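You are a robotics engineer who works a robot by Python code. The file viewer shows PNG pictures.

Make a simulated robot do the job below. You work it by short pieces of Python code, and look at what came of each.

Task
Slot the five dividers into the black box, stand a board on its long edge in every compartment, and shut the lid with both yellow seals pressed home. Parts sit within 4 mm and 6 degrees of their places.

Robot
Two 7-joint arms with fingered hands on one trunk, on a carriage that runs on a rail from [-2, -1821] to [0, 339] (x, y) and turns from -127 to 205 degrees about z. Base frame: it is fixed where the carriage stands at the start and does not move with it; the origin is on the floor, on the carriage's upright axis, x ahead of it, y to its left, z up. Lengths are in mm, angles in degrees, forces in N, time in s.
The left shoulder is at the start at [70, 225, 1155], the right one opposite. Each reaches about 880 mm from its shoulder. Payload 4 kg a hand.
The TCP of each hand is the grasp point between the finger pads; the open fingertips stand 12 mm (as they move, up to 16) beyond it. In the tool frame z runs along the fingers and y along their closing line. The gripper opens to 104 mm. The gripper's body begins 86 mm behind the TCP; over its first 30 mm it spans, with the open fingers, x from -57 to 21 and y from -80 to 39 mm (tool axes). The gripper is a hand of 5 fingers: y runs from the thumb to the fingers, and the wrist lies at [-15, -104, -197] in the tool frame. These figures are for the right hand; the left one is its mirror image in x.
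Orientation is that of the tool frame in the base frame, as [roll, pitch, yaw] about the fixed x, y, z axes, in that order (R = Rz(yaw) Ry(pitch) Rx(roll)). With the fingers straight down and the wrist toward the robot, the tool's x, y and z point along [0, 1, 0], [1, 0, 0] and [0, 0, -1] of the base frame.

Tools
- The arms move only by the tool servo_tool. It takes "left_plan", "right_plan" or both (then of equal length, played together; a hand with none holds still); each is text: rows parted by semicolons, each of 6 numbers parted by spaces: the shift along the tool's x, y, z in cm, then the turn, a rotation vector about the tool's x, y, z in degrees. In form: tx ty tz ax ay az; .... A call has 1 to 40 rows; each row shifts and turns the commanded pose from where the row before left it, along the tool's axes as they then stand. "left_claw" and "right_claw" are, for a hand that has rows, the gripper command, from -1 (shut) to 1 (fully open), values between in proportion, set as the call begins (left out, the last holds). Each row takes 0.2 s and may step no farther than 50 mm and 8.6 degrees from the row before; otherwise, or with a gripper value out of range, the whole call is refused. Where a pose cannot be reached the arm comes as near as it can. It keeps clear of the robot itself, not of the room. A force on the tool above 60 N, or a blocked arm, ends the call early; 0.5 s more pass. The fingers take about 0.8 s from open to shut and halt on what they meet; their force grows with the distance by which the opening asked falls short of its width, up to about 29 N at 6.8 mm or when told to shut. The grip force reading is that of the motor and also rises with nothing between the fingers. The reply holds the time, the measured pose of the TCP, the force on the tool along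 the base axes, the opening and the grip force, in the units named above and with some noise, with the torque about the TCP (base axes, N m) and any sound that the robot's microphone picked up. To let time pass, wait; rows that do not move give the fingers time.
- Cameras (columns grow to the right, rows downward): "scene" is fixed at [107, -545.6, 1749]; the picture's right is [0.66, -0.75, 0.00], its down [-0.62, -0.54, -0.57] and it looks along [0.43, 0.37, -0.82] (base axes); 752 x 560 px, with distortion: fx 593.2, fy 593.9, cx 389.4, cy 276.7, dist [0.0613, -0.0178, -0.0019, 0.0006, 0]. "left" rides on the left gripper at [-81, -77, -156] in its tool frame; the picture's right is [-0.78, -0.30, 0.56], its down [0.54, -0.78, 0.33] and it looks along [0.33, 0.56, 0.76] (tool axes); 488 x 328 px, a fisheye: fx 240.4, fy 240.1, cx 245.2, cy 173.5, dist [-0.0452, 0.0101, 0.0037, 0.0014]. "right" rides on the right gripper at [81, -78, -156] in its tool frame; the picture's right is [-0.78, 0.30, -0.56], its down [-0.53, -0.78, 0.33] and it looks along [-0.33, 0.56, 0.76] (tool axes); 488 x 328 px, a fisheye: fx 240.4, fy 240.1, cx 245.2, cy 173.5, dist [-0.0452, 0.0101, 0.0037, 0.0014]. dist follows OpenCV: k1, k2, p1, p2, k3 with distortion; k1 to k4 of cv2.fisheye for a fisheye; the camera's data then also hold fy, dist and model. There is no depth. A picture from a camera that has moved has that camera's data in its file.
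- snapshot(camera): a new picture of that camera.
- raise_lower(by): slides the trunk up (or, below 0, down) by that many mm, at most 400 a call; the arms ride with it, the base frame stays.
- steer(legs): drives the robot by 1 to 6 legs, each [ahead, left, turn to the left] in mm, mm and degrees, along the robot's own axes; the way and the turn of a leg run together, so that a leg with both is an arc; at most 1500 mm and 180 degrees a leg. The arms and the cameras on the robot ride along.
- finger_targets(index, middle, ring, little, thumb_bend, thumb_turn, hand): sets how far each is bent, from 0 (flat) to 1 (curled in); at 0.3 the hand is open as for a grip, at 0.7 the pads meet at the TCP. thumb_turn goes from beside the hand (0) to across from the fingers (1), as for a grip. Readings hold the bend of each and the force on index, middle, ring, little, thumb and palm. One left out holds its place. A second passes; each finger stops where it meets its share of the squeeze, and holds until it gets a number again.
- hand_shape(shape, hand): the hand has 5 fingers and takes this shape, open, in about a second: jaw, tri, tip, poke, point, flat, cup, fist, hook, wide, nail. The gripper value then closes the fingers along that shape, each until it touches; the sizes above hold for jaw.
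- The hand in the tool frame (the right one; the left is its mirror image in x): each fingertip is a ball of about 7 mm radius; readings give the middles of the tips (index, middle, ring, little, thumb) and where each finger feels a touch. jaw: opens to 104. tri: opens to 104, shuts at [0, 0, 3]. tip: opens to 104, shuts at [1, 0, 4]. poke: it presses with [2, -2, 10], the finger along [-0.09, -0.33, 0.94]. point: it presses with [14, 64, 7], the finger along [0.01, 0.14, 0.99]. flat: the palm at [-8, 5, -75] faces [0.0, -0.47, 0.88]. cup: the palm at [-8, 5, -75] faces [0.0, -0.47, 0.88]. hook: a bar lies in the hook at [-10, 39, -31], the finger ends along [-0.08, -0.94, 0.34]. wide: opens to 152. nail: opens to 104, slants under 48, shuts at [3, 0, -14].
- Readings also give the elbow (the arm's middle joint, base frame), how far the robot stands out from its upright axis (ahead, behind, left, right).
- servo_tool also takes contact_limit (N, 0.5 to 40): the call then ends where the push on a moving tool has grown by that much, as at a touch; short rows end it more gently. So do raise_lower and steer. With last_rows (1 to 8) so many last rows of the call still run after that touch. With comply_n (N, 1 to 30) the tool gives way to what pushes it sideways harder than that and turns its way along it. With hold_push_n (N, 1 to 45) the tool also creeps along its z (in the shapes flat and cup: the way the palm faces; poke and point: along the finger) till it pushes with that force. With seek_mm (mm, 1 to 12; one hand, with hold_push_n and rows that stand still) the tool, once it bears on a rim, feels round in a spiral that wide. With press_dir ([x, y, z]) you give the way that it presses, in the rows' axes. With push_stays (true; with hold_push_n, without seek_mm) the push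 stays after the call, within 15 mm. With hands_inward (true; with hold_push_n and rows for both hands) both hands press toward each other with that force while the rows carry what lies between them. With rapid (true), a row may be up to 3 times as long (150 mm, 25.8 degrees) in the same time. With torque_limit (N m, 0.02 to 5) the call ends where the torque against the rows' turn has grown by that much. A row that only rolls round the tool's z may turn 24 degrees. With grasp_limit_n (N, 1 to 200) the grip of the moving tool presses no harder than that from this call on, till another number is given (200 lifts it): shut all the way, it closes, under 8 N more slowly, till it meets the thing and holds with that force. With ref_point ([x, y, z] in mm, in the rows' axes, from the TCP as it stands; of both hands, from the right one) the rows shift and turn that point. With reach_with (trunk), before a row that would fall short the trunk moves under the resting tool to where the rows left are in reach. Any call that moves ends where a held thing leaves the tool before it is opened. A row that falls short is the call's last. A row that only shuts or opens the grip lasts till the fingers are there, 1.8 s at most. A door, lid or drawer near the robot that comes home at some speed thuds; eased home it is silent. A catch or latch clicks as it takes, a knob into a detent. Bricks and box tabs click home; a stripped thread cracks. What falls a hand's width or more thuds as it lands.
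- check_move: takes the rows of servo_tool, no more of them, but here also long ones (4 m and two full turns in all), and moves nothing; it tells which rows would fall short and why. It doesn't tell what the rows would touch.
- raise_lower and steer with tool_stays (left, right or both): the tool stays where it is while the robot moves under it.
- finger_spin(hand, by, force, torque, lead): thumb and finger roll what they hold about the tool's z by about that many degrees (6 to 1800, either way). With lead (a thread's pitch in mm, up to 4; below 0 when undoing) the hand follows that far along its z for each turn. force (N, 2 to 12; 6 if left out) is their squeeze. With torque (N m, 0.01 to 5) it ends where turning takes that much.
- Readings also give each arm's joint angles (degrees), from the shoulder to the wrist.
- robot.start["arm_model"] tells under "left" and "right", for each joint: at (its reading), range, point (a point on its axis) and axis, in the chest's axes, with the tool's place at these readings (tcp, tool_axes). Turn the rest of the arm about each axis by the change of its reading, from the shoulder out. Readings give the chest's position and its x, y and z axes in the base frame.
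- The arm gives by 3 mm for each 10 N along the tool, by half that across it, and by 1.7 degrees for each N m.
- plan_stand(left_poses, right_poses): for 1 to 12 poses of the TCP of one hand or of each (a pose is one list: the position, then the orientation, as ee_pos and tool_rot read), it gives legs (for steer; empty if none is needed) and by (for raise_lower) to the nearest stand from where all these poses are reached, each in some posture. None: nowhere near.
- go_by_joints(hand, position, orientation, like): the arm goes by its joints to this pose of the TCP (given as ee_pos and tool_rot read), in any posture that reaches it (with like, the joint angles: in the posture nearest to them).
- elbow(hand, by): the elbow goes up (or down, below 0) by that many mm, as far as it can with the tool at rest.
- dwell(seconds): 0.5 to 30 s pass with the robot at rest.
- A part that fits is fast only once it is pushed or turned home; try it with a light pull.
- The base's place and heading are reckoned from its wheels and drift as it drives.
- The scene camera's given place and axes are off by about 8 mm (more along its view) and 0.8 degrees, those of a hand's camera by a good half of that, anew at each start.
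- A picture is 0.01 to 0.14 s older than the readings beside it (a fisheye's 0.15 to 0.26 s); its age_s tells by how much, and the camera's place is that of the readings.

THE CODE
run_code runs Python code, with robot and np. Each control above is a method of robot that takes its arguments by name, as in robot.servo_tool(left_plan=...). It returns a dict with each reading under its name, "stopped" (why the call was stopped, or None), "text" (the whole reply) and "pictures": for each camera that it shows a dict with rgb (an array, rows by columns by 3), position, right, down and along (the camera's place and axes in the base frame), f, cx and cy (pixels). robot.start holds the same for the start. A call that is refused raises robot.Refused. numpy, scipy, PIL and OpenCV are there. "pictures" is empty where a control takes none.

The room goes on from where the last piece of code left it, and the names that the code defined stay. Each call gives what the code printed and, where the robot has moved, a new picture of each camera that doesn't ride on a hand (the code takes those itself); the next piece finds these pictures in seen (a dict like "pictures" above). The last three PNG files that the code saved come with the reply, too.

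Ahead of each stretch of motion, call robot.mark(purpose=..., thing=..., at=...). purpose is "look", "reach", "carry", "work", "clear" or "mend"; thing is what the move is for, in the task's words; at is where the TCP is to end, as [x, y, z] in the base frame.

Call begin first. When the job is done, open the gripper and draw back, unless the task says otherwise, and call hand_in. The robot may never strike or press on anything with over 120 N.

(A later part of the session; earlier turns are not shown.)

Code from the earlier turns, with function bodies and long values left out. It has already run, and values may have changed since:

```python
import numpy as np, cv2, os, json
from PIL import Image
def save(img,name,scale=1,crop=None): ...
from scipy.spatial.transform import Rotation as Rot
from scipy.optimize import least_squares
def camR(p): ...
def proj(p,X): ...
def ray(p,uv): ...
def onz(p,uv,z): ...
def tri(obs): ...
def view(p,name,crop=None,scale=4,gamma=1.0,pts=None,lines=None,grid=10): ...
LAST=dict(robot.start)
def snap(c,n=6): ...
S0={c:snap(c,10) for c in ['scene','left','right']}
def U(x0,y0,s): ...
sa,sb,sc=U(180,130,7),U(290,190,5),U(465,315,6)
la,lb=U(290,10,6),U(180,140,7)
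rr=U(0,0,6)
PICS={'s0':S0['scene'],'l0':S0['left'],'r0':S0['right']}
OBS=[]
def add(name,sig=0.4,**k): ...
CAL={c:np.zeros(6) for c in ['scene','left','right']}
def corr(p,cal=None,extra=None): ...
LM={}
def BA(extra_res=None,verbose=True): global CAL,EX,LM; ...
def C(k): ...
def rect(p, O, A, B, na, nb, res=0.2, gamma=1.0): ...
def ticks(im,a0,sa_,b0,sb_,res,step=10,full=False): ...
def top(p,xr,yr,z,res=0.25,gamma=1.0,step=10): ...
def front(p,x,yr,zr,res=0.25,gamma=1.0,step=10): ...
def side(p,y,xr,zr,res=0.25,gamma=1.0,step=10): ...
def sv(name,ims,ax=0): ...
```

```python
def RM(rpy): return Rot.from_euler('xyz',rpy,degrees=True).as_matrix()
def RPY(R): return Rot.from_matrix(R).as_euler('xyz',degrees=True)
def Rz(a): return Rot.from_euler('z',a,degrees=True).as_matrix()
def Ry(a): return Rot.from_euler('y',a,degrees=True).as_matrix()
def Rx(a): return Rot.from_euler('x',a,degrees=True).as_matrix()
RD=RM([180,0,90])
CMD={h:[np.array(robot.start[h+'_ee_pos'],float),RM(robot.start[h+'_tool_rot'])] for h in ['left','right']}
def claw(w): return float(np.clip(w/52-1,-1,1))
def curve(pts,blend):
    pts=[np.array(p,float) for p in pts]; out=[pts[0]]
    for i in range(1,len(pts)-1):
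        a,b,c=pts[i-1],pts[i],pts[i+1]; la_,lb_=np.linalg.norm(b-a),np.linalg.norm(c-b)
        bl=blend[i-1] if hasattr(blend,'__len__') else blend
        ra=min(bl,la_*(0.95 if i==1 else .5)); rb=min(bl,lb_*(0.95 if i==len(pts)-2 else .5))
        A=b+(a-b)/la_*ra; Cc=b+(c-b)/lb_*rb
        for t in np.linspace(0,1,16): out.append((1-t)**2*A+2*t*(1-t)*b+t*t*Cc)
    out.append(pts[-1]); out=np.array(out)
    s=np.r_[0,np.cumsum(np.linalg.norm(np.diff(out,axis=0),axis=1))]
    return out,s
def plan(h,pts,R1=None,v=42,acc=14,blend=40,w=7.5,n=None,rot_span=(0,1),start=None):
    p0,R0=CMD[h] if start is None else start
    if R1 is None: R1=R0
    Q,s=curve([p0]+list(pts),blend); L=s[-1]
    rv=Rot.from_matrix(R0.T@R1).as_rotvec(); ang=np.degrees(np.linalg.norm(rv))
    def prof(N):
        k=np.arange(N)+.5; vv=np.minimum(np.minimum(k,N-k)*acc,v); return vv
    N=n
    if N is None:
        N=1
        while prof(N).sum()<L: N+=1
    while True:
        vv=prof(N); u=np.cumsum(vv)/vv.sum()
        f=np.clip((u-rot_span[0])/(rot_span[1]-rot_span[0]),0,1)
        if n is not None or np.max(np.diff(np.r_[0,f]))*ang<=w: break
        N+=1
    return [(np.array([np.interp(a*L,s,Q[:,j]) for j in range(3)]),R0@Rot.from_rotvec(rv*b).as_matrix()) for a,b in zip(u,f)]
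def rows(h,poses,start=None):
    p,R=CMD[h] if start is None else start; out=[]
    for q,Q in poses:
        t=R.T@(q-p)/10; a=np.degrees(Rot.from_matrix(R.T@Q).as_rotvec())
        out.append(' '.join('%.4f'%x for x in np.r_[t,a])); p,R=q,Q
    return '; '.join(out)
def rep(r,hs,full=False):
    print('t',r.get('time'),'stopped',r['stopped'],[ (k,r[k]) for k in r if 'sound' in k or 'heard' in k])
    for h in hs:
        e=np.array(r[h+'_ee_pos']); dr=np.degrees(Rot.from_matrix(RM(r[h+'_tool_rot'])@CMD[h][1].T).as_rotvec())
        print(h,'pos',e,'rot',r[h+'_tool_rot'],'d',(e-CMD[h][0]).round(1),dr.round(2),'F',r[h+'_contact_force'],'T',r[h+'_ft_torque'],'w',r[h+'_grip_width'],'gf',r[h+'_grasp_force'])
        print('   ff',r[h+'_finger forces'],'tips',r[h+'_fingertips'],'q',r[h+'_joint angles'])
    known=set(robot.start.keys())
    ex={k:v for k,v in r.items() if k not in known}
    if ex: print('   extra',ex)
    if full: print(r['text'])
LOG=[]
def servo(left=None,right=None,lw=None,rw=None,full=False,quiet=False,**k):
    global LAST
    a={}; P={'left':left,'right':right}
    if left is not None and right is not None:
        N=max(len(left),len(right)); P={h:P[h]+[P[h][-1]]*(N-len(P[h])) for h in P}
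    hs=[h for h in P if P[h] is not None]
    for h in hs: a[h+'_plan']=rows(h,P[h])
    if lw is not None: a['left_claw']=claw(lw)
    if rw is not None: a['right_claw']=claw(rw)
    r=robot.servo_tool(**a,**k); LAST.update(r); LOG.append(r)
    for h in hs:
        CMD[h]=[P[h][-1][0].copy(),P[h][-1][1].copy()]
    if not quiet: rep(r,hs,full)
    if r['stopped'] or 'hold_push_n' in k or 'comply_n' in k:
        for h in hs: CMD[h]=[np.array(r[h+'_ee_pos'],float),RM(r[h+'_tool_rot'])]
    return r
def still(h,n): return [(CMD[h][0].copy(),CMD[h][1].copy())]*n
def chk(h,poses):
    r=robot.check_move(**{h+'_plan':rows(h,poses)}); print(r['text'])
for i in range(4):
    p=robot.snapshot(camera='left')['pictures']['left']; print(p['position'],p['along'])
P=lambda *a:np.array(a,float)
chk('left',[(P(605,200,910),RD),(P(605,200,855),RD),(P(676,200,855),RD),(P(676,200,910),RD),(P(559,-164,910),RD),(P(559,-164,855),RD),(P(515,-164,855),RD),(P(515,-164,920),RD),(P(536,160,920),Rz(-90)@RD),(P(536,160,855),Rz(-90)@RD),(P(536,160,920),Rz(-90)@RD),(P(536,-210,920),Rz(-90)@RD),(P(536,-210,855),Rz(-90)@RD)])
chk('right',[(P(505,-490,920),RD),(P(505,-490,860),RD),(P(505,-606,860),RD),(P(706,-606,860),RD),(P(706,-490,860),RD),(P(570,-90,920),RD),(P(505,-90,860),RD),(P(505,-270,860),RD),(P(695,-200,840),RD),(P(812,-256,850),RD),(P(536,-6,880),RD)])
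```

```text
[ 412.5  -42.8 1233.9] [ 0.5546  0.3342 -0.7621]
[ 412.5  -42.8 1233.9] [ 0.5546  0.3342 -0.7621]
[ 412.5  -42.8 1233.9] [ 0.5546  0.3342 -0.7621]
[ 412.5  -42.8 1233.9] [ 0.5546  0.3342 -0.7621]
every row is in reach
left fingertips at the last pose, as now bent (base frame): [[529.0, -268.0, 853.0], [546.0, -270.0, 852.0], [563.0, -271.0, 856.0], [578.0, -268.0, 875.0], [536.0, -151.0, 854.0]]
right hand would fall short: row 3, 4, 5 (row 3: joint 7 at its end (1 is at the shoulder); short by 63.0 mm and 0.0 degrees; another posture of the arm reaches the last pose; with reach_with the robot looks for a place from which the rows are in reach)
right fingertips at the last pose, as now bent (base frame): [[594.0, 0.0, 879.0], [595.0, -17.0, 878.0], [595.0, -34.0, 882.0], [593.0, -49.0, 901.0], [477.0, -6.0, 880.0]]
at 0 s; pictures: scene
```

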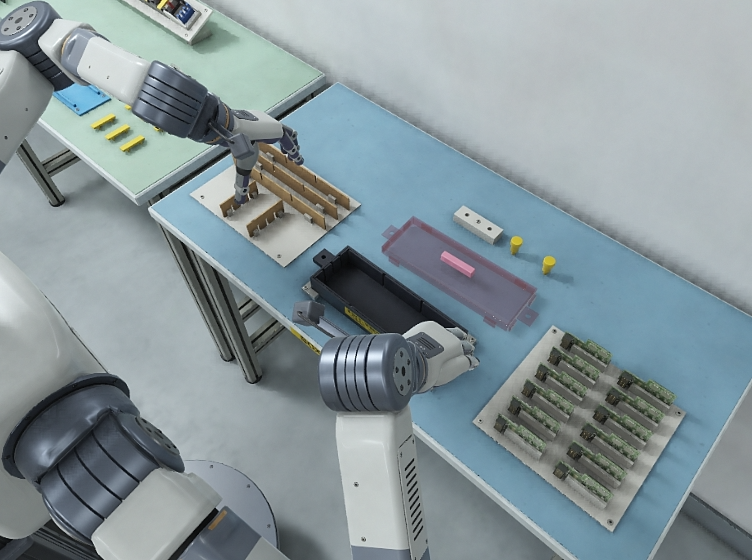

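```python
robot.mark(purpose='reach',thing='first long divider',at=[605,200,856])
r=robot.hand_shape(shape='tri',hand='left'); LAST.update(r); rep(r,['left'],True)
r=servo(left=plan('left',[P(600,195,950),P(605,200,900)],RD),lw=22,full=True)
PICS['l1']=snap('left'); PICS['s1']=snap('scene'); PICS['r1']=snap('right')
print(PICS['l1']['position'],PICS['l1']['along'],PICS['r1']['position'])
view(PICS['l1'],'a.png',None,3,0.9)
view(PICS['s1'],'b.png',(160,50,400,280),5)
```

```text
t 0.9 stopped None []
left pos [ 488.5   39.1 1077.1] rot [180.0, 0.1, 90.2] d [-0.1  0.   0. ] [0. 0. 0.] F [0.7, 0.4, 0.7] T [0.0, 0.0, -0.01] w 102.2 gf 0.1
   ff [0.0, 0.0, 0.0, 0.1, 0.1, 0.1] tips [[-7.9, 58.0, 2.9], [8.6, 58.5, 3.0], [25.0, -8.1, -49.3], [35.8, -9.1, -55.1], [-0.2, -58.7, 1.5]] q [99.7, 28.0, -77.9, 117.3, 67.9, -99.5, 84.9]
time: 0.9
left_ee_pos: [488.5, 39.1, 1077.1]
left_tool_rot: [180.0, 0.1, 90.2]
left_contact_force: [0.7, 0.4, 0.7]
left_ft_torque: [0.0, 0.0, -0.01]
left_grip_width: 102.2
left_grasp_force: 0.1
left_shape: tri
left_bend: [0.31, 0.3, 0.92, 0.92, 0.3, 0.97]
left_finger forces: [0.0, 0.0, 0.0, 0.1, 0.1, 0.1]
left_fingertips: [[-7.9, 58.0, 2.9], [8.6, 58.5, 3.0], [25.0, -8.1, -49.3], [35.8, -9.1, -55.1], [-0.2, -58.7, 1.5]]
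left_joint angles: [99.7, 28.0, -77.9, 117.3, 67.9, -99.5, 84.9]
left_elbow: [374.7, 367.0, 1208.4]
right_ee_pos: [382.5, -353.3, 1057.8]
right_tool_rot: [-180.0, 0.0, 90.0]
right_contact_force: [0.0, 0.5, -0.1]
right_ft_torque: [-0.01, -0.01, -0.02]
right_grip_width: 103.4
right_grasp_force: 0.1
right_shape: jaw
right_bend: [0.3, 0.3, 0.3, 0.3, 0.3, 0.97]
right_finger forces: [0.0, 0.1, 0.0, 0.0, 0.1, 0.1]
right_fingertips: [[5.1, 58.0, 3.3], [-10.6, 59.4, 3.6], [-28.0, 59.7, 0.1], [-43.1, 58.0, -19.5], [-0.4, -59.9, 2.4]]
right_joint angles: [10.9, 69.7, 25.5, 138.4, -103.8, 102.1, -141.9]
right_elbow: [108.8, -546.6, 1052.7]
trunk travel left (down, up): [-650.0, 290.0]
robot x, y, heading: [-1.3, 0.2, 0.1]
stands out: [565.0, 228.0, 559.0, 2041.0]
chest position: [-0.7, 0.6, 1155.0]
chest axes: [[1.0, 0.0, 0.0], [0.0, 1.0, 0.0], [0.0, 0.0, 1.0]]
t 3.4 stopped None []
left pos [605.5 199.9 902.1] rot [180.0, 0.2, 90.1] d [ 0.5 -0.1  2.1] [-0.2 -0.   0.1] F [0.4, -1.0, -0.2] T [-0.01, 0.03, -0.02] w 21.9 gf 0.2
   ff [0.0, 0.0, 0.0, 0.0, 0.0, 0.0] tips [[-8.0, 17.2, 3.9], [9.0, 17.8, 4.5], [25.4, -7.4, -53.9], [36.1, -8.6, -62.3], [-0.2, -17.9, 2.7]] q [81.0, 48.9, -87.6, 104.7, 50.7, -67.9, 63.2]
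   extra {"left joints allow a turn about the tool's z of": [190.0, -140.0]}
time: 3.4
left_ee_pos: [605.5, 199.9, 902.1]
left_tool_rot: [180.0, 0.2, 90.1]
left_contact_force: [0.4, -1.0, -0.2]
left_ft_torque: [-0.01, 0.03, -0.02]
left_grip_width: 21.9
left_grasp_force: 0.2
left_shape: tri
left_bend: [0.62, 0.62, 0.95, 0.96, 0.62, 1.0]
left_finger forces: [0.0, 0.0, 0.0, 0.0, 0.0, 0.0]
left_fingertips: [[-8.0, 17.2, 3.9], [9.0, 17.8, 4.5], [25.4, -7.4, -53.9], [36.1, -8.6, -62.3], [-0.2, -17.9, 2.7]]
left_joint angles: [81.0, 48.9, -87.6, 104.7, 50.7, -67.9, 63.2]
left_elbow: [307.2, 469.4, 1114.7]
right_ee_pos: [382.5, -353.2, 1057.9]
right_tool_rot: [-180.0, 0.0, 90.0]
right_contact_force: [-0.3, -0.1, -0.1]
right_ft_torque: [-0.01, -0.01, 0.0]
right_grip_width: 103.4
right_grasp_force: 0.1
right_shape: jaw
right_bend: [0.3, 0.3, 0.3, 0.3, 0.3, 0.97]
right_finger forces: [0.1, 0.0, 0.0, 0.0, 0.0, 0.0]
right_fingertips: [[5.1, 58.0, 3.3], [-10.6, 59.4, 3.6], [-28.0, 59.7, 0.1], [-43.1, 58.0, -19.5], [-0.4, -59.9, 2.4]]
right_joint angles: [11.2, 70.0, 25.4, 138.3, -103.5, 102.1, -141.8]
right_elbow: [108.8, -546.6, 1052.7]
left joints allow a turn about the tool's z of: [190.0, -140.0]
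trunk travel left (down, up): [-650.0, 290.0]
robot x, y, heading: [-1.3, 0.2, 0.1]
stands out: [662.0, 228.0, 559.0, 2041.0]
chest position: [0.9, 0.3, 1153.6]
chest axes: [[1.0, 0.0, 0.0001], [0.0, 1.0, -0.0001], [-0.0001, 0.0001, 1.0]]
[ 529.4  119.9 1056.8] [ 0.5551  0.3346 -0.7615] [ 304.6 -272.1 1215.5]
at 3 s; pictures: scene, a.png, b.png
```

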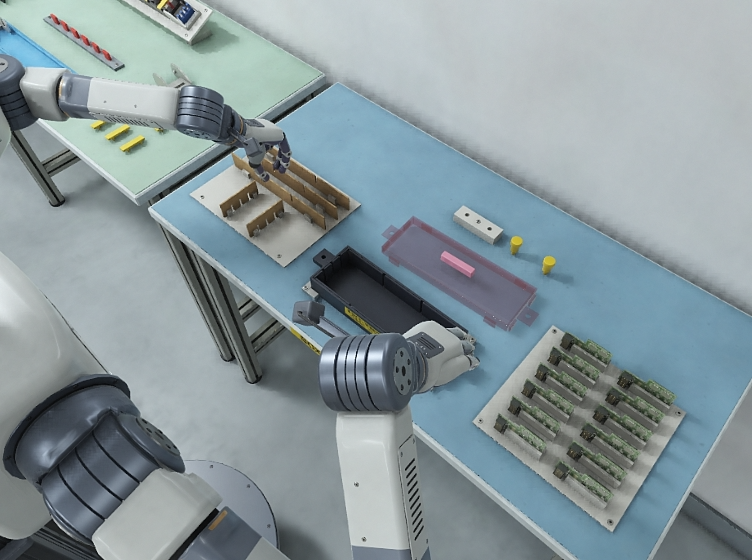

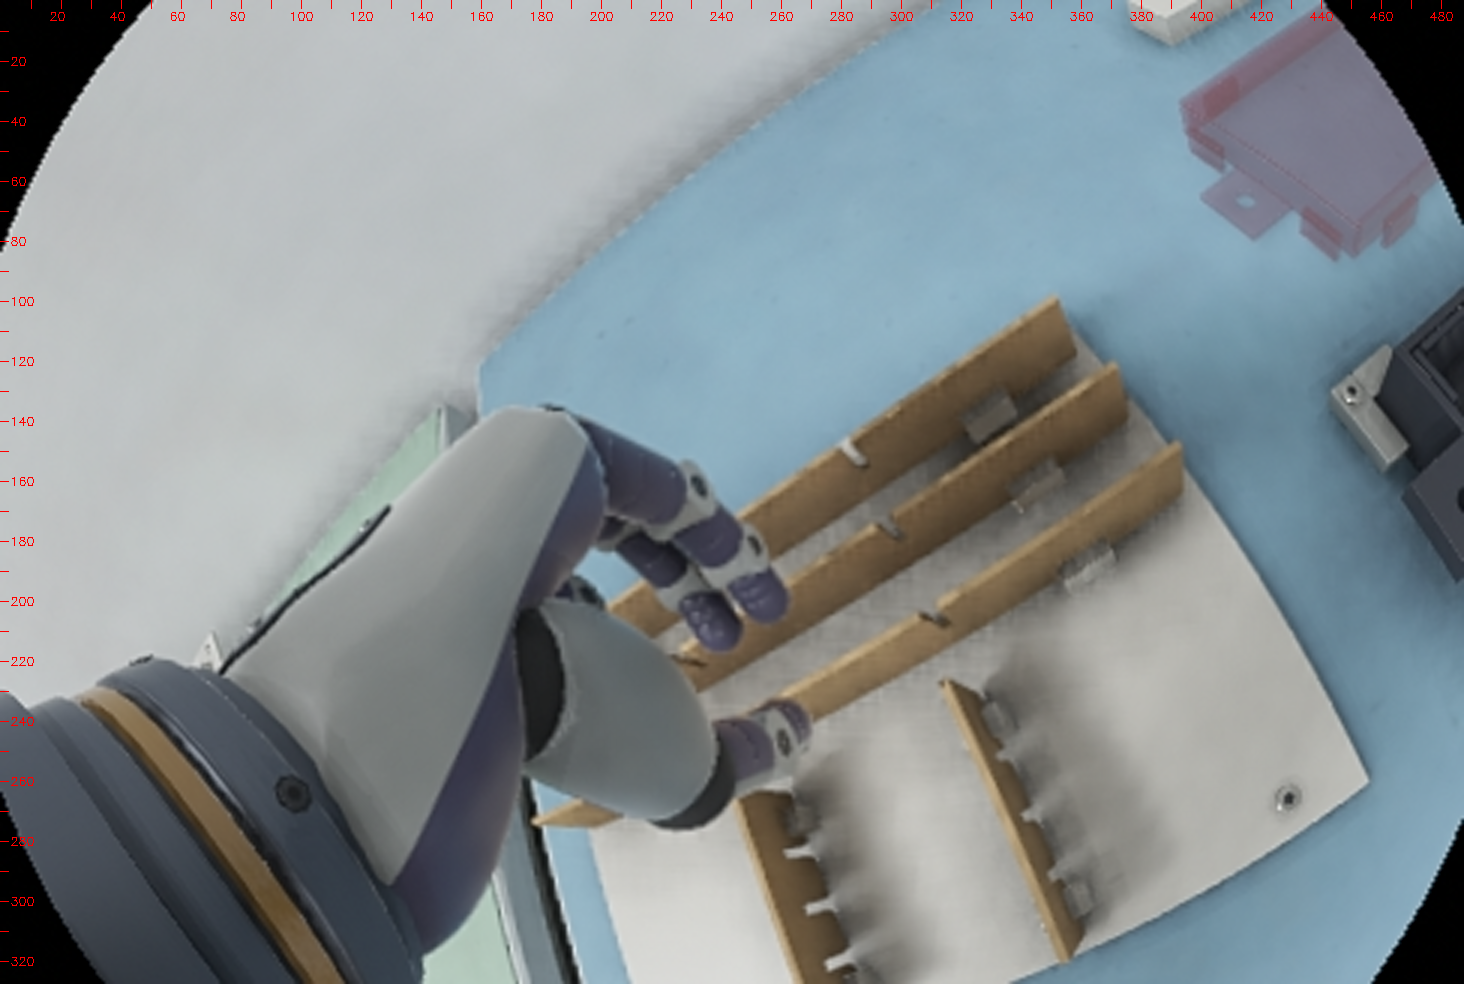

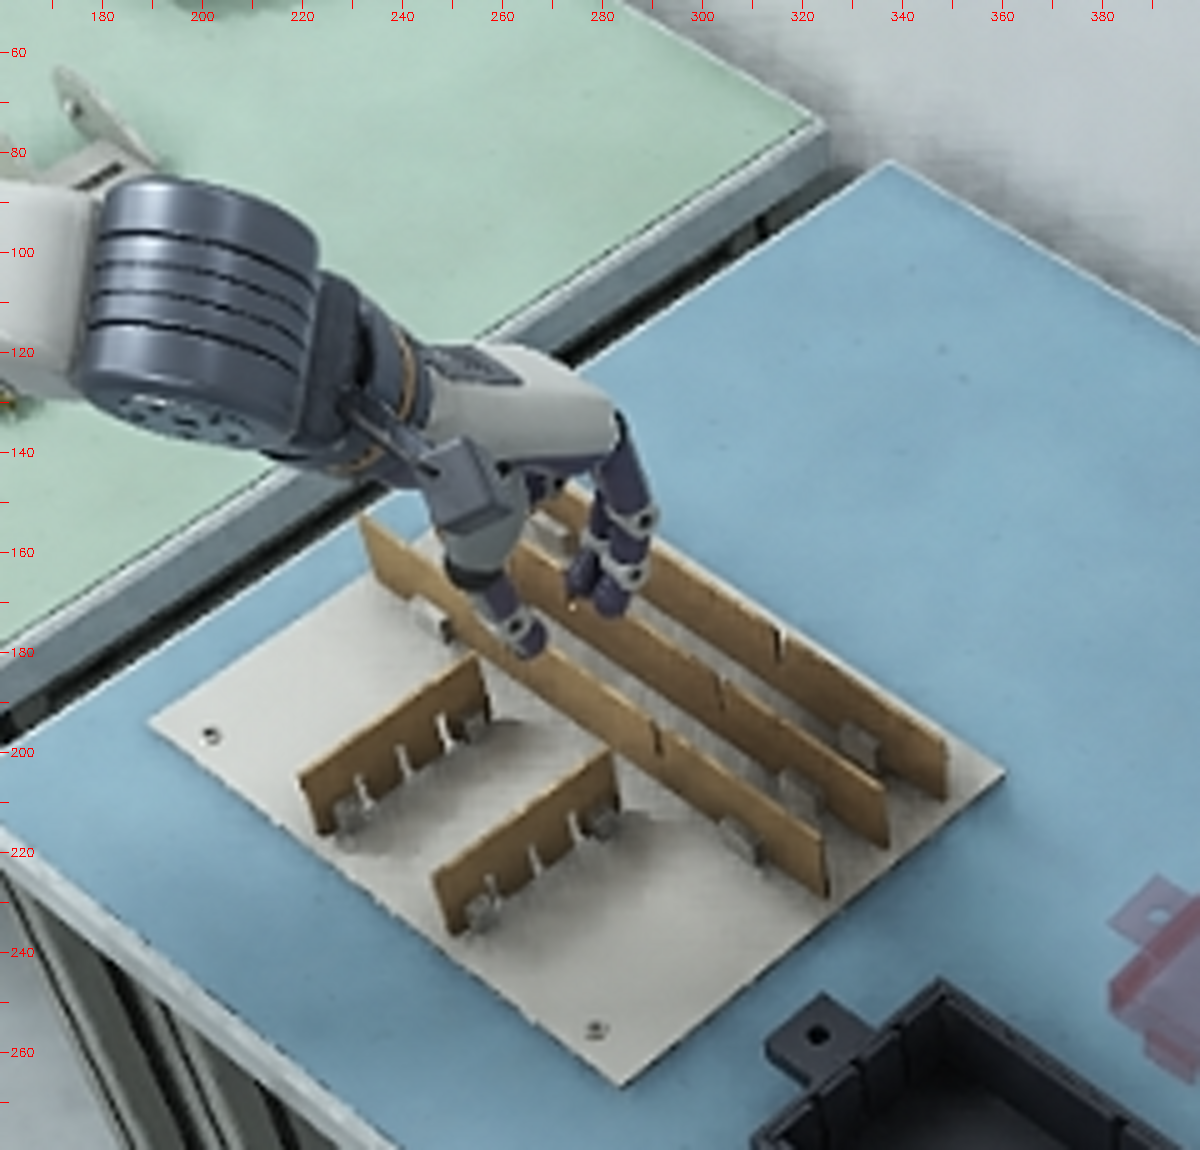

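```python
view(PICS['l1'],'a.png',(330,40,488,210),8,0.9)
view(PICS['l1'],'b.png',(290,190,470,328),8,0.9)
view(PICS['l1'],'c.png',(160,130,320,328),7,0.9)
p=robot.snapshot(camera='left')['pictures']['left']; print(p['position'],p['along'])
```

```text
[ 529.4  119.9 1056.8] [ 0.5551  0.3346 -0.7615]
at 3 s; pictures: a.png, b.png, c.png
```

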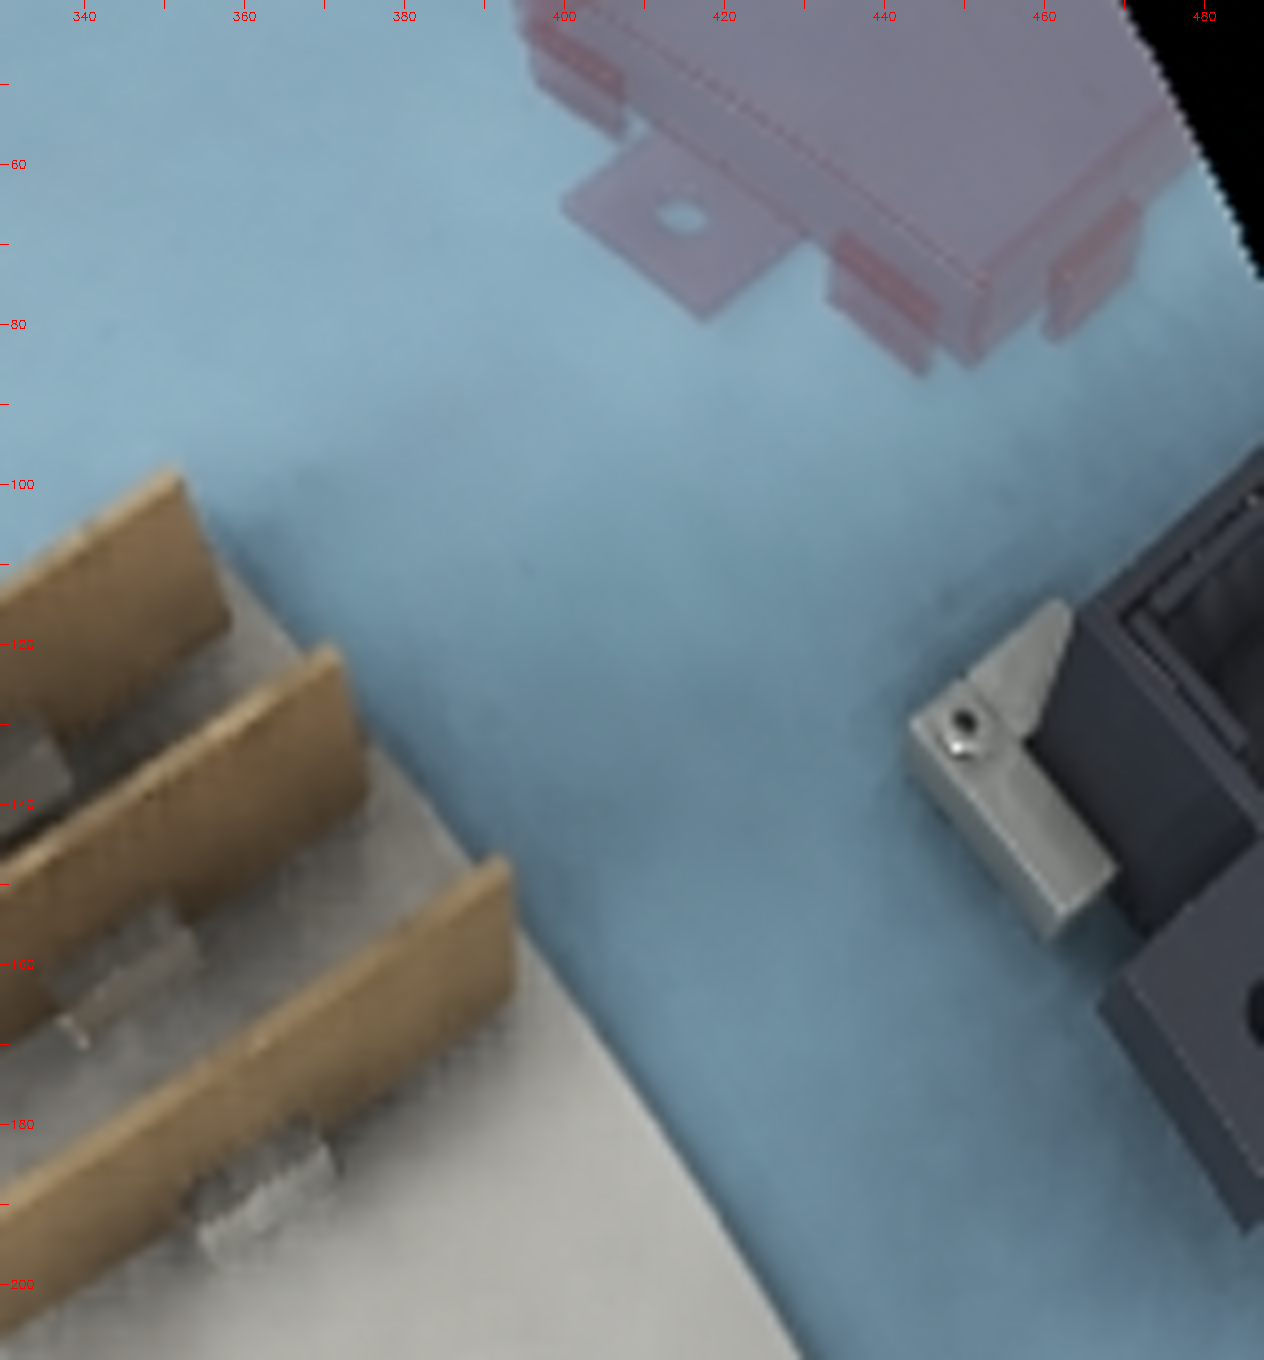

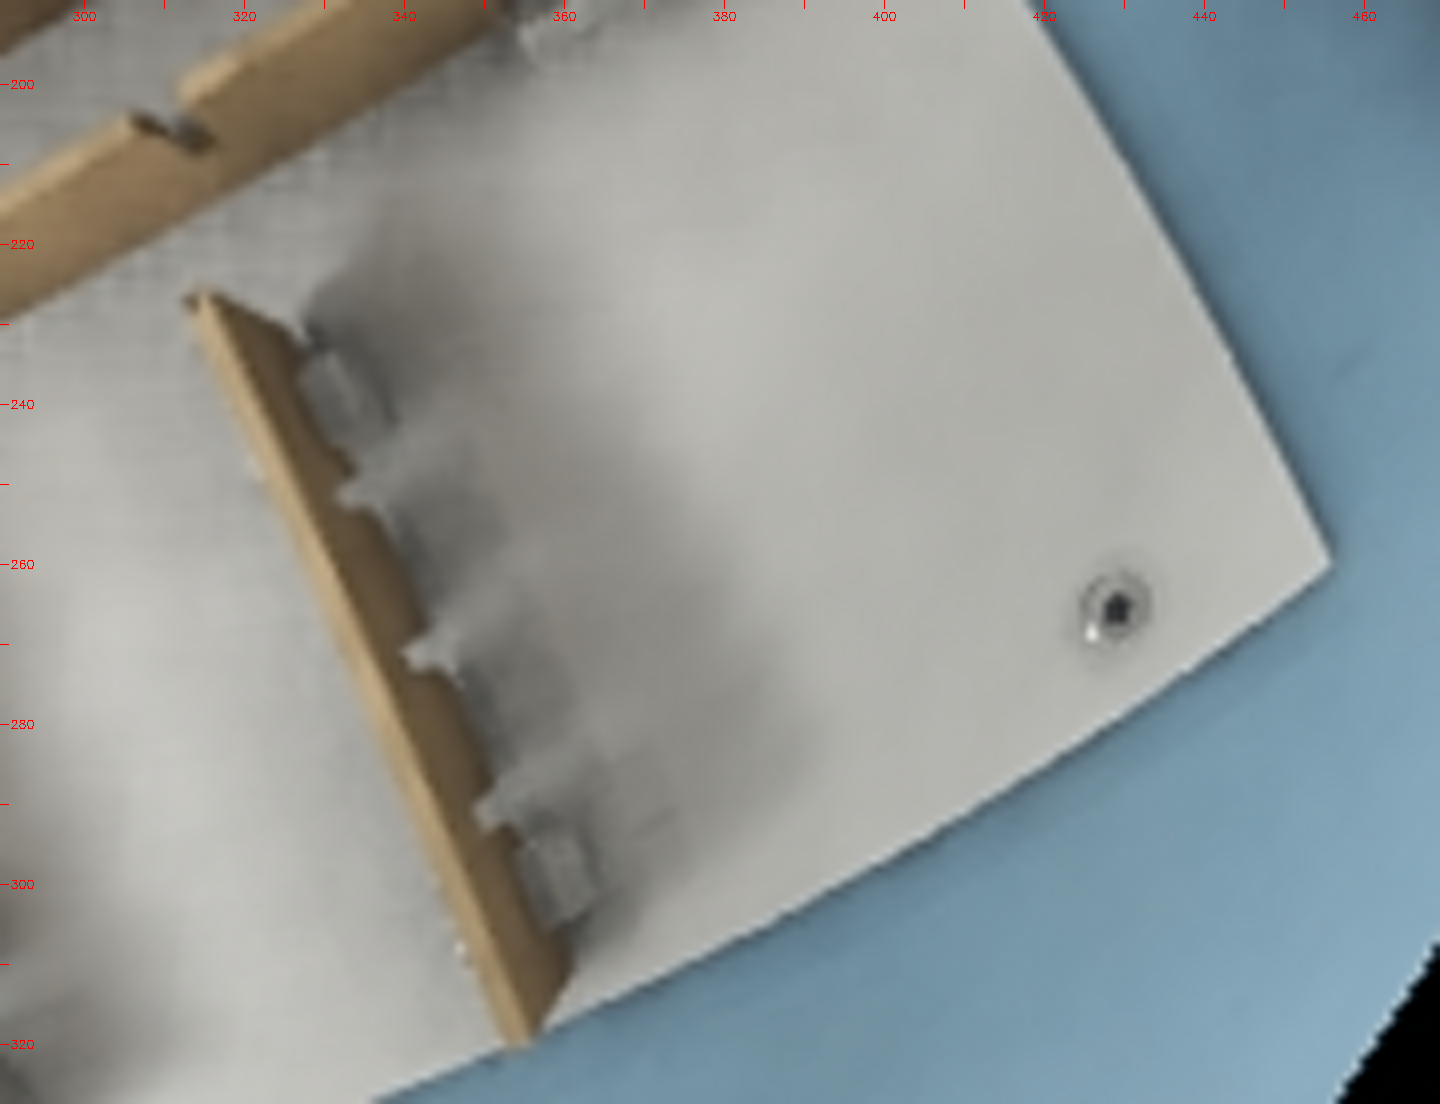

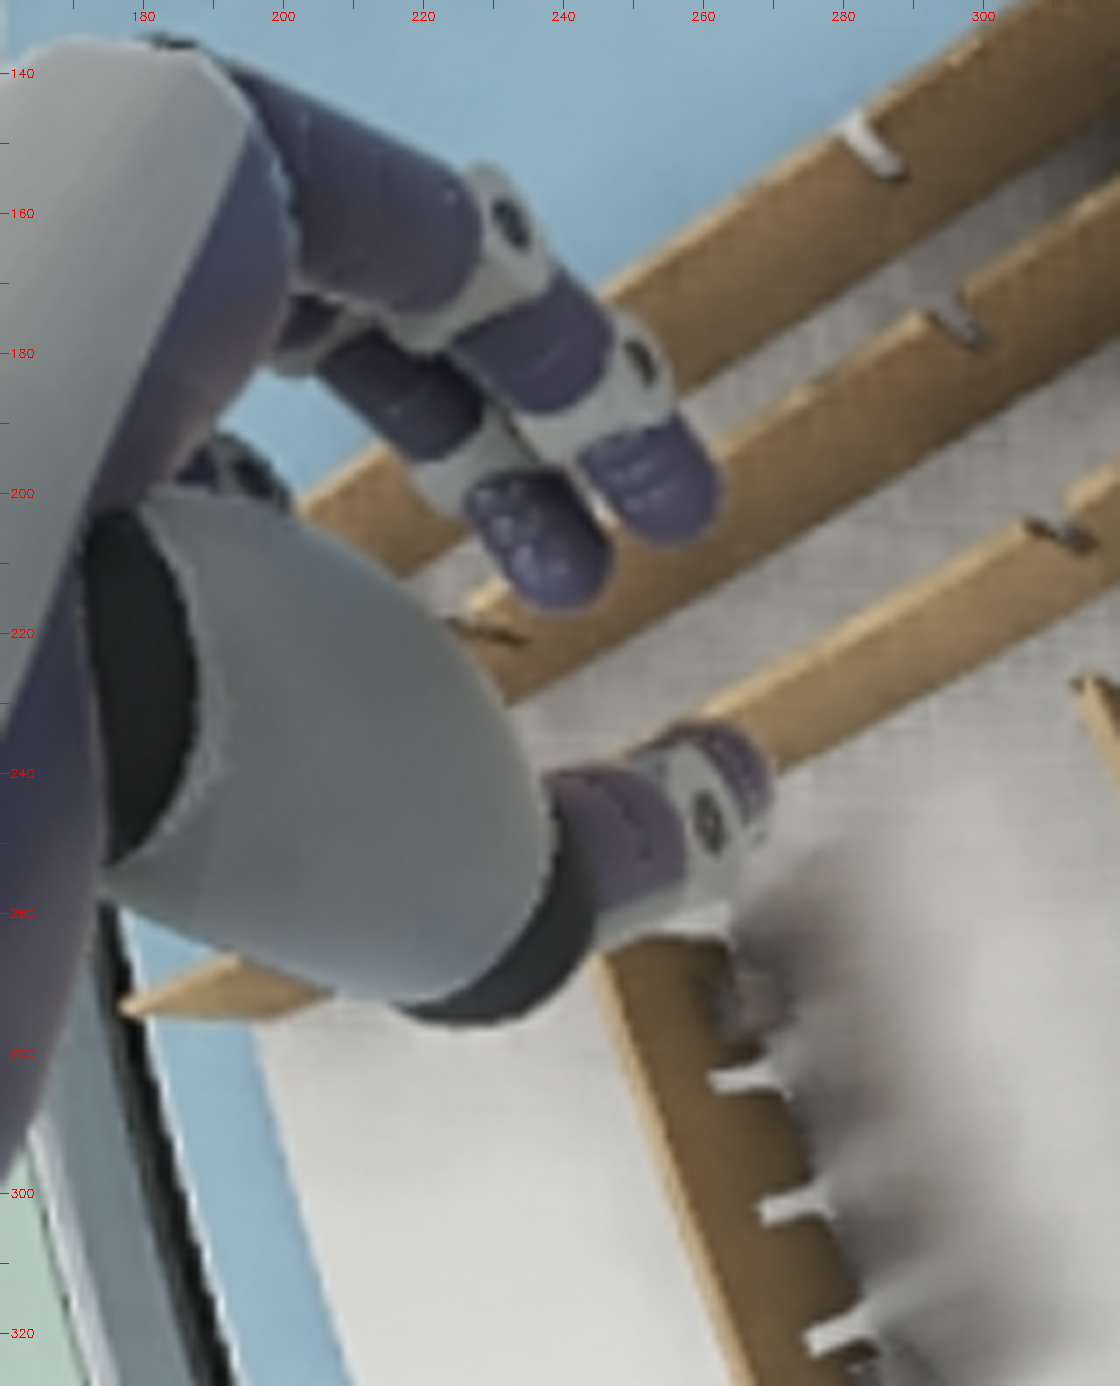

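```python
a1,b1,c1,s1=U(330,40,8),U(290,190,8),U(160,130,7),U(160,50,5)
add('lidL',.5,l1=a1(683,216)); add('dNR',.3,l1=b1(1117,608)); add('dcNR',.4,l1=b1(1335,564))
add('L1tr',.5,l1=a1(504,861)); add('L2tr',.5,l1=a1(333,649)); add('L3tr',.5,l1=a1(177,470)); add('S2tf',.6,l1=b1(201,297))
add('kFL',.4,l1=a1(965,721),l0=la(215,1014)); add('boxFL',.7,l1=a1(1084,607))
add('L1tl',.6,l1=c1(124,1004),s1=s1(363,517))
add('S2tn',.6,l1=b1(519,1044),s0=sa(467,672))
# nominal mounts from the start
MOUNT={}
for h in ['left','right']:
    m=robot.start['arm_model'][h]; Rt=np.array(m['tool_axes']).T; u_,_,v_=np.linalg.svd(Rt); Rt=u_@v_
    t=np.array(m['tcp'])+[0,0,1155]; p=S0[h]
    MOUNT[h]=(Rt.T@(p['position']-t),camR(p)@Rt); print(h,MOUNT[h])
def toolpose(p):
    t,M=MOUNT[p['cam']]; Rt=camR(p).T@M; return p['position']-Rt@t,Rt
for k in ['l0','l1','r0','r1']:
    t,R=toolpose(PICS[k]); print(k,t.round(1),RPY(R).round(2),PICS[k]['ee'],PICS[k]['rot'])
TIP=[] # (pic seen in, hand pic, tip in tool, uv, sigma)
TIP+=[('l1','l1',[-8,17.2,3.9],c1(667,493),.8),('l1','l1',[9,17.8,4.5],c1(560,557),.8),
      ('s1','l1',[-8,17.2,3.9],s1(611,600),.6),('s1','l1',[-0.2,-17.9,2.7],s1(530,639),.6),
      ('l0','l0',[-6,58,3.3],lb(415,172),.8),('l0','l0',[11.3,58.9,4.4],lb(323,242),.8),('l0','l0',[27.6,60.1,.1],lb(215,290),.8),
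      ('s0','l0',[-6,58,3.3],sa(835,213),.7),('s0','l0',[-.2,-58.7,1.5],sa(418,486),.7)]
def xres(lm,cal):
    res=[]
    for k,hk,tp,uv,sg in TIP:
        t,R=toolpose(PICS[hk]); res+=list((proj(corr(PICS[k],cal),t+R@np.array(tp))[0]-uv)/sg)
    def same(ns,j,sg):
        v=np.array([lm[n][j] for n in ns]); return list((v-v.mean())/sg)
    res+=same(['bFL','bNL','dNL','dNR'],2,.5)+same(['bcFL','bcNL','dcFR','dcNL','dcNR'],2,.5)+same(['earL','earR'],2,.2)+same(['h1','h2'],2,.2)
    res+=same(['kNL','kNR','kFR','kFL'],2,.3)+same(['L1tr','L2tr','L3tr','S2tf','S2tn','L1tl'],2,.4)+same(['seal1','seal2'],2,.2)+same(['lidL','lidR'],2,.3)
    return np.array(res)
BA(xres); print(EX); print(xres(LM,CAL)[:2*len(TIP)].round(1))
```

```text
left (array([ -81.37131055,  -76.49770825, -155.5656789 ]), array([[-0.77640222, -0.29558941,  0.5566206 ],
       [ 0.53423272, -0.77722823,  0.33243297],
       [ 0.33435758,  0.55546663,  0.76135526]]))
right (array([  81.50786918,  -77.50815039, -156.19184961]), array([[-0.77587788,  0.29608199, -0.55708974],
       [-0.53508066, -0.77663303,  0.33246026],
       [-0.33421879,  0.5560365 ,  0.76100013]]))
l0 [ 488.8   38.5 1078.2] [-179.95    0.05   90.05] [ 488.6   39.1 1077.1] [180.    0.1  90.2]
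l1 [605.8 201.2 901.2] [179.97   0.08  90.14] [605.5 199.9 902.1] [180.    0.2  90.1]
r0 [ 382.2 -353.7 1059.2] [-180.     -0.01   89.99] [ 382.6 -353.3 1057.7] [-180.    0.   90.]
r1 [ 382.1 -353.6 1059.3] [179.99   0.    90.  ] [ 382.5 -353.2 1057.9] [-180.    0.   90.]
scene [ 3.62  2.   -1.87  0.98 -0.14 -0.39] [2.85 3.   3.74 0.16 0.15 0.18]
left [-3.66 -2.49 -3.4   0.14 -0.09 -0.03] [0.69 0.63 1.9  0.13 0.16 0.18]
right [-1.23 -4.19  3.48 -0.24 -0.13  0.44] [1.93 1.96 1.96 0.21 0.18 0.16]
L1tl [610.6 344.9 859.1] [1.5 2.1 1.9] []
L1tr [611.8  66.4 859.1] [1.3 1.1 1.9] []
L2tr [647.   66.6 859.1] [1.4 1.1 1.9] []
L3tr [682.1  66.4 859. ] [1.5 1.1 1.9] []
S2tf [588.6 164.9 859.1] [1.2 1.2 1.9] []
S2tn [495.9 164.8 859. ] [1.2 1.3 1.9] []
bFL [ 715.5 -411.3  822.1] [2.7 1.9 2. ] []
bNL [ 489.8 -412.3  822.2] [2.1 1.9 2. ] []
bcFL [ 724.9 -401.9  820.8] [2.8 2.  2.1] []
bcNL [ 480.2 -403.5  820.7] [2.1 2.  2.1] []
boxFL [592.  -18.3 859.2] [1.4 1.2 2. ] []
boxFR [ 592.  -304.5  860. ] [2.9 2.1 3.8] []
dNL [501.9 324.4 822.2] [1.4 2.  2. ] []
dNR [502.6  86.3 822.2] [1.2 1.1 1.9] []
dcFR [711.7  60.7 820.7] [2.  1.5 2.1] []
dcNL [489.2 350.9 820.7] [1.6 2.3 2.1] []
dcNR [490.4  59.  820.7] [1.2 1.1 2. ] []
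earL [540.2  -3.5 860.2] [1.4 1.2 2.3] []
earR [ 541.8 -319.8  860.2] [2.  1.7 2.3] []
h1 [ 822.7 -132.   837.2] [2.6 1.4 2.4] []
h2 [ 823.2 -188.2  837.2] [2.7 1.5 2.4] []
hm [ 823.3 -160.5  837.5] [2.9 1.4 2.7] []
kFL [600.1 -10.2 828.9] [1.4 1.2 2.1] []
kFR [ 599.8 -313.4  828.9] [2.1 1.6 2.1] []
kNL [482.4 -10.9 828.8] [1.3 1.2 2.1] []
kNR [ 483.8 -313.2  828.9] [1.9 1.6 2.1] []
lidL [692.  -42.  826.2] [1.7 1.2 2.1] []
lidR [ 708.6 -359.3  826.2] [2.6 1.8 2.1] []
seal1 [ 816.1 -253.9  859. ] [3.  1.7 2.5] []
seal2 [ 815.5 -327.1  859. ] [3.1 1.8 2.5] []
cost 19.02954808202397 253
{'l0': array([ 0.00141799,  0.09344363,  0.043414  ,  0.01252765, -0.00659462,  0.02199279]), 'r0': array([ 0.05904155,  0.03864898, -0.01590234,  0.00922869,  0.00499061, -0.01421818]), 'l1': array([-0.03070635, -0.08150948, -0.01546413, -0.01399925,  0.00578813, -0.01850366])}
[-0.1  0.  -0.1  0.1 -0.5  0.2  0.3 -1.   0.1  0.4 -0.1 -0.2  0.  -0.7 -0.9  1.7  1.1 -1. ]
at 3 s; pictures: none, as the robot has not moved
```

```python
t,R=toolpose(PICS['l1'])
for nm,a,b in [('thumbIP',c1(709,821),s1(516,626)),('DIP',c1(640,361),s1(636,573)),('PIP',c1(511,223),s1(647,520))]:
    X,e=tri([(C('l1'),a),(C('s1'),b)]); print(nm,(R.T@(X-t)).round(1),e)
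sv('a.png',[side(C(k),196,(540,680),(880,990),0.2) for k in ['s1','l1']],1)
sv('b.png',[top(C(k),(590,695),(50,360),859,0.22) for k in ['s1','l1']])
```

```text
thumbIP [ -8.8 -28.8 -16.4] [array([-0. ,  0.2]), array([ 0.1, -0. ])]
DIP [-17.3  25.7 -10.7] [array([-0.2, -0.2]), array([-0.1,  0.1])]
PIP [-18.4  35.  -32.9] [array([-0.4, -0.2]), array([-0. ,  0.2])]
at 3 s; pictures: a.png, b.png
```

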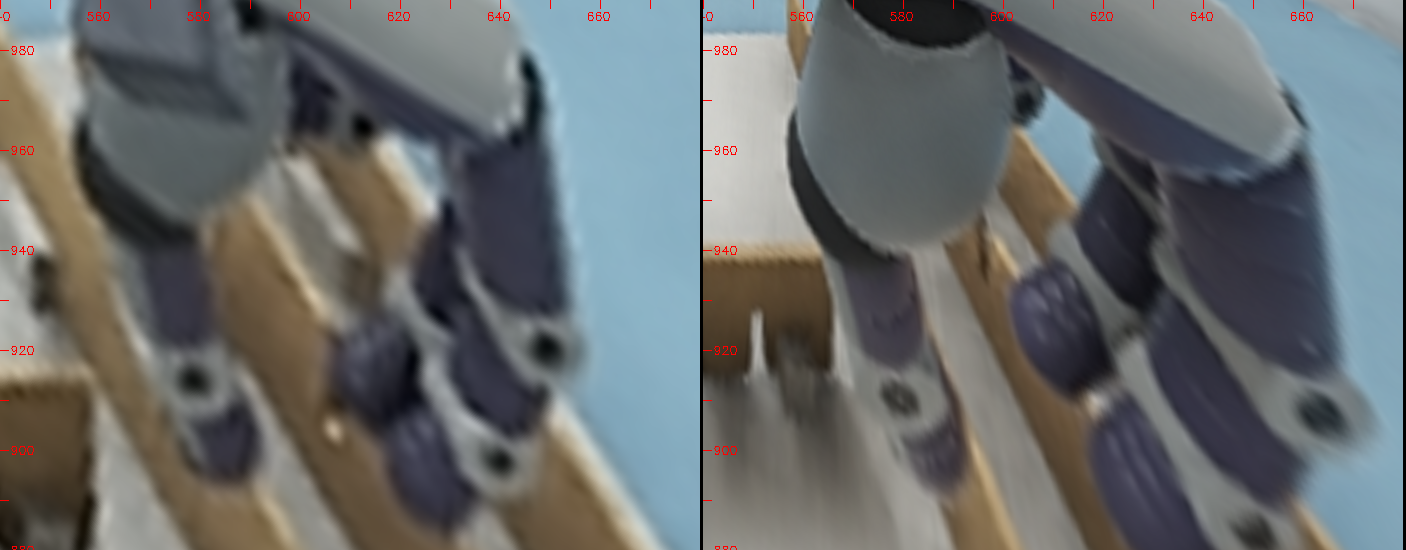

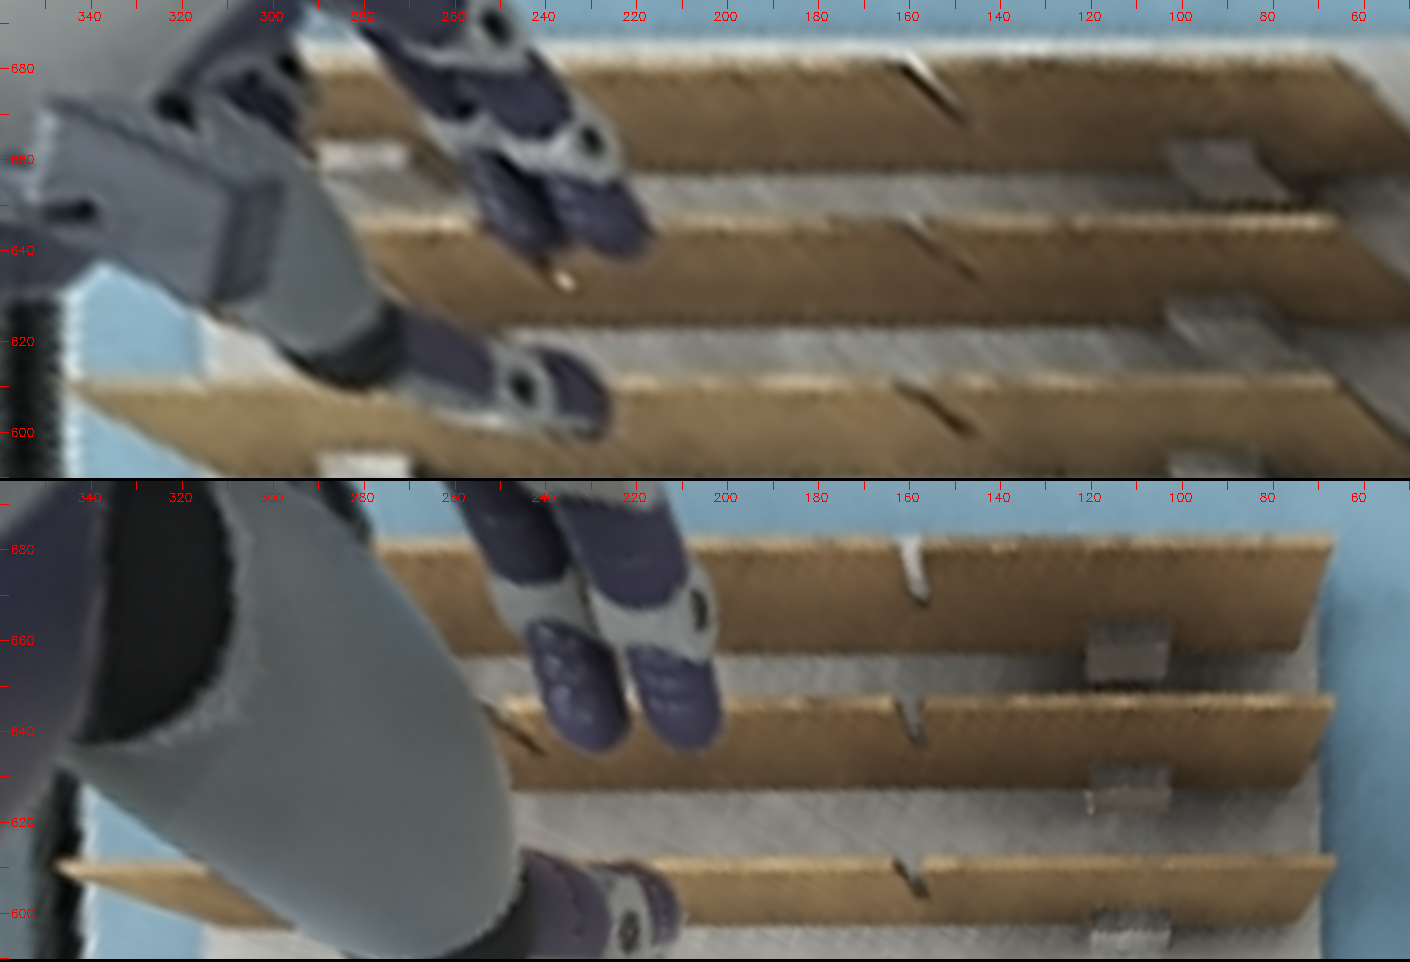

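```python
def sync(h,n=1):
    p=snap(h,n); t,R=toolpose(p); return t,R
t,R=sync('left'); CMD['left']=[t,R]
RL=Rz(0.27)@RD
servo(left=plan('left',[P(611.2,205.6,885),P(611.2,205.6,856.5)],RL,acc=7,blend=12))
t,R=sync('left'); print(t.round(2),RPY(R).round(2))
PICS['l2']=snap('left')
servo(left=still('left',2),lw=0,grasp_limit_n=15,full=True)
t,R=sync('left'); print(t.round(2),RPY(R).round(2))
PICS['l3']=snap('left'); PICS['s3']=snap('scene')
view(PICS['l3'],'a.png',None,3,0.9)
sv('b.png',[top(C(k),(590,660),(50,360),859,0.22) for k in ['l2','l3','s3']])
```

```text
t 5.0 stopped None []
left pos [611.7 201.8 863. ] rot [179.1, -0.1, 90.0] d [ 0.5 -3.8  6.5] [ 0.1  -0.9  -0.27] F [-0.9, 0.7, 9.6] T [0.1, -0.32, 0.03] w 22.3 gf 0.1
   ff [0.0, 9.5, 0.1, 0.0, 0.0, 0.1] tips [[-8.3, 18.3, 4.3], [9.3, 17.5, 3.1], [25.4, -7.4, -53.9], [36.1, -8.6, -62.3], [0.3, -19.5, 3.4]] q [76.4, 48.1, -88.5, 102.2, 45.4, -63.7, 64.5]
   extra {'left_touch': [None, [8.5, 32.0, 1.1], None, None, None], "left joints allow a turn about the tool's z of": [190.0, -140.0]}
[612.82 202.87 861.45] [179.08  -0.05  89.98]
t 6.8 stopped None []
left pos [610.6 202.5 856.8] rot [180.0, 0.1, 90.0] d [-0.6 -3.1  0.3] [-0.1  -0.   -0.27] F [0.3, -0.8, 0.2] T [0.0, 0.02, 0.0] w 0.2 gf 14.9
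   ff [7.0, 6.7, 0.0, 0.0, 13.6, 0.1] tips [[-8.8, 7.6, 3.5], [9.4, 7.3, 3.8], [25.4, -6.2, -59.0], [36.1, -7.3, -64.9], [-0.6, -5.7, 1.4]] q [76.1, 48.0, -88.7, 101.7, 46.0, -63.6, 64.2]
   extra {'left_mean force': [0.26, 0.62, 4.77], 'left_touch': [[-9.3, 1.4, 4.7], [9.4, 2.1, 2.7], None, None, [-0.4, -1.4, 3.3]], 'right_mean force': [0.17, -0.07, 0.04], "left joints allow a turn about the tool's z of": [190.0, -140.0]}
time: 6.8
left_ee_pos: [610.6, 202.5, 856.8]
left_tool_rot: [180.0, 0.1, 90.0]
left_contact_force: [0.3, -0.8, 0.2]
left_mean force: [0.26, 0.62, 4.77]
left_ft_torque: [0.0, 0.02, 0.0]
left_grip_width: 0.2
left_grasp_force: 14.9
left_shape: tri
left_bend: [0.7, 0.7, 0.97, 0.98, 0.71, 1.0]
left_finger forces: [7.0, 6.7, 0.0, 0.0, 13.6, 0.1]
left_fingertips: [[-8.8, 7.6, 3.5], [9.4, 7.3, 3.8], [25.4, -6.2, -59.0], [36.1, -7.3, -64.9], [-0.6, -5.7, 1.4]]
left_touch: [[-9.3, 1.4, 4.7], [9.4, 2.1, 2.7], -, -, [-0.4, -1.4, 3.3]]
left_joint angles: [76.1, 48.0, -88.7, 101.7, 46.0, -63.6, 64.2]
left_elbow: [306.5, 461.0, 1095.7]
right_ee_pos: [383.0, -353.6, 1059.3]
right_tool_rot: [-180.0, 0.0, 90.0]
right_contact_force: [0.7, 0.6, -0.1]
right_mean force: [0.17, -0.07, 0.04]
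right_ft_torque: [-0.01, 0.0, 0.0]
right_grip_width: 103.4
right_grasp_force: 0.0
right_shape: jaw
right_bend: [0.3, 0.3, 0.3, 0.3, 0.3, 0.97]
right_finger forces: [0.0, 0.1, 0.0, 0.0, 0.1, 0.1]
right_fingertips: [[5.1, 58.0, 3.3], [-10.6, 59.4, 3.6], [-28.0, 59.7, 0.1], [-43.1, 58.0, -19.5], [-0.4, -59.9, 2.4]]
right_joint angles: [11.2, 70.0, 25.4, 138.3, -103.5, 102.1, -141.8]
right_elbow: [108.8, -546.6, 1052.7]
left joints allow a turn about the tool's z of: [190.0, -140.0]
trunk travel left (down, up): [-650.0, 290.0]
robot x, y, heading: [-1.3, 0.2, 0.1]
stands out: [659.0, 228.0, 559.0, 2041.0]
chest position: [-0.3, 0.2, 1153.5]
chest axes: [[1.0, 0.0, 0.0001], [0.0, 1.0, 0.0], [-0.0001, 0.0, 1.0]]
[610.98 203.05 857.36] [-179.98    0.03   89.98]
at 7 s; pictures: scene, a.png, b.png
```

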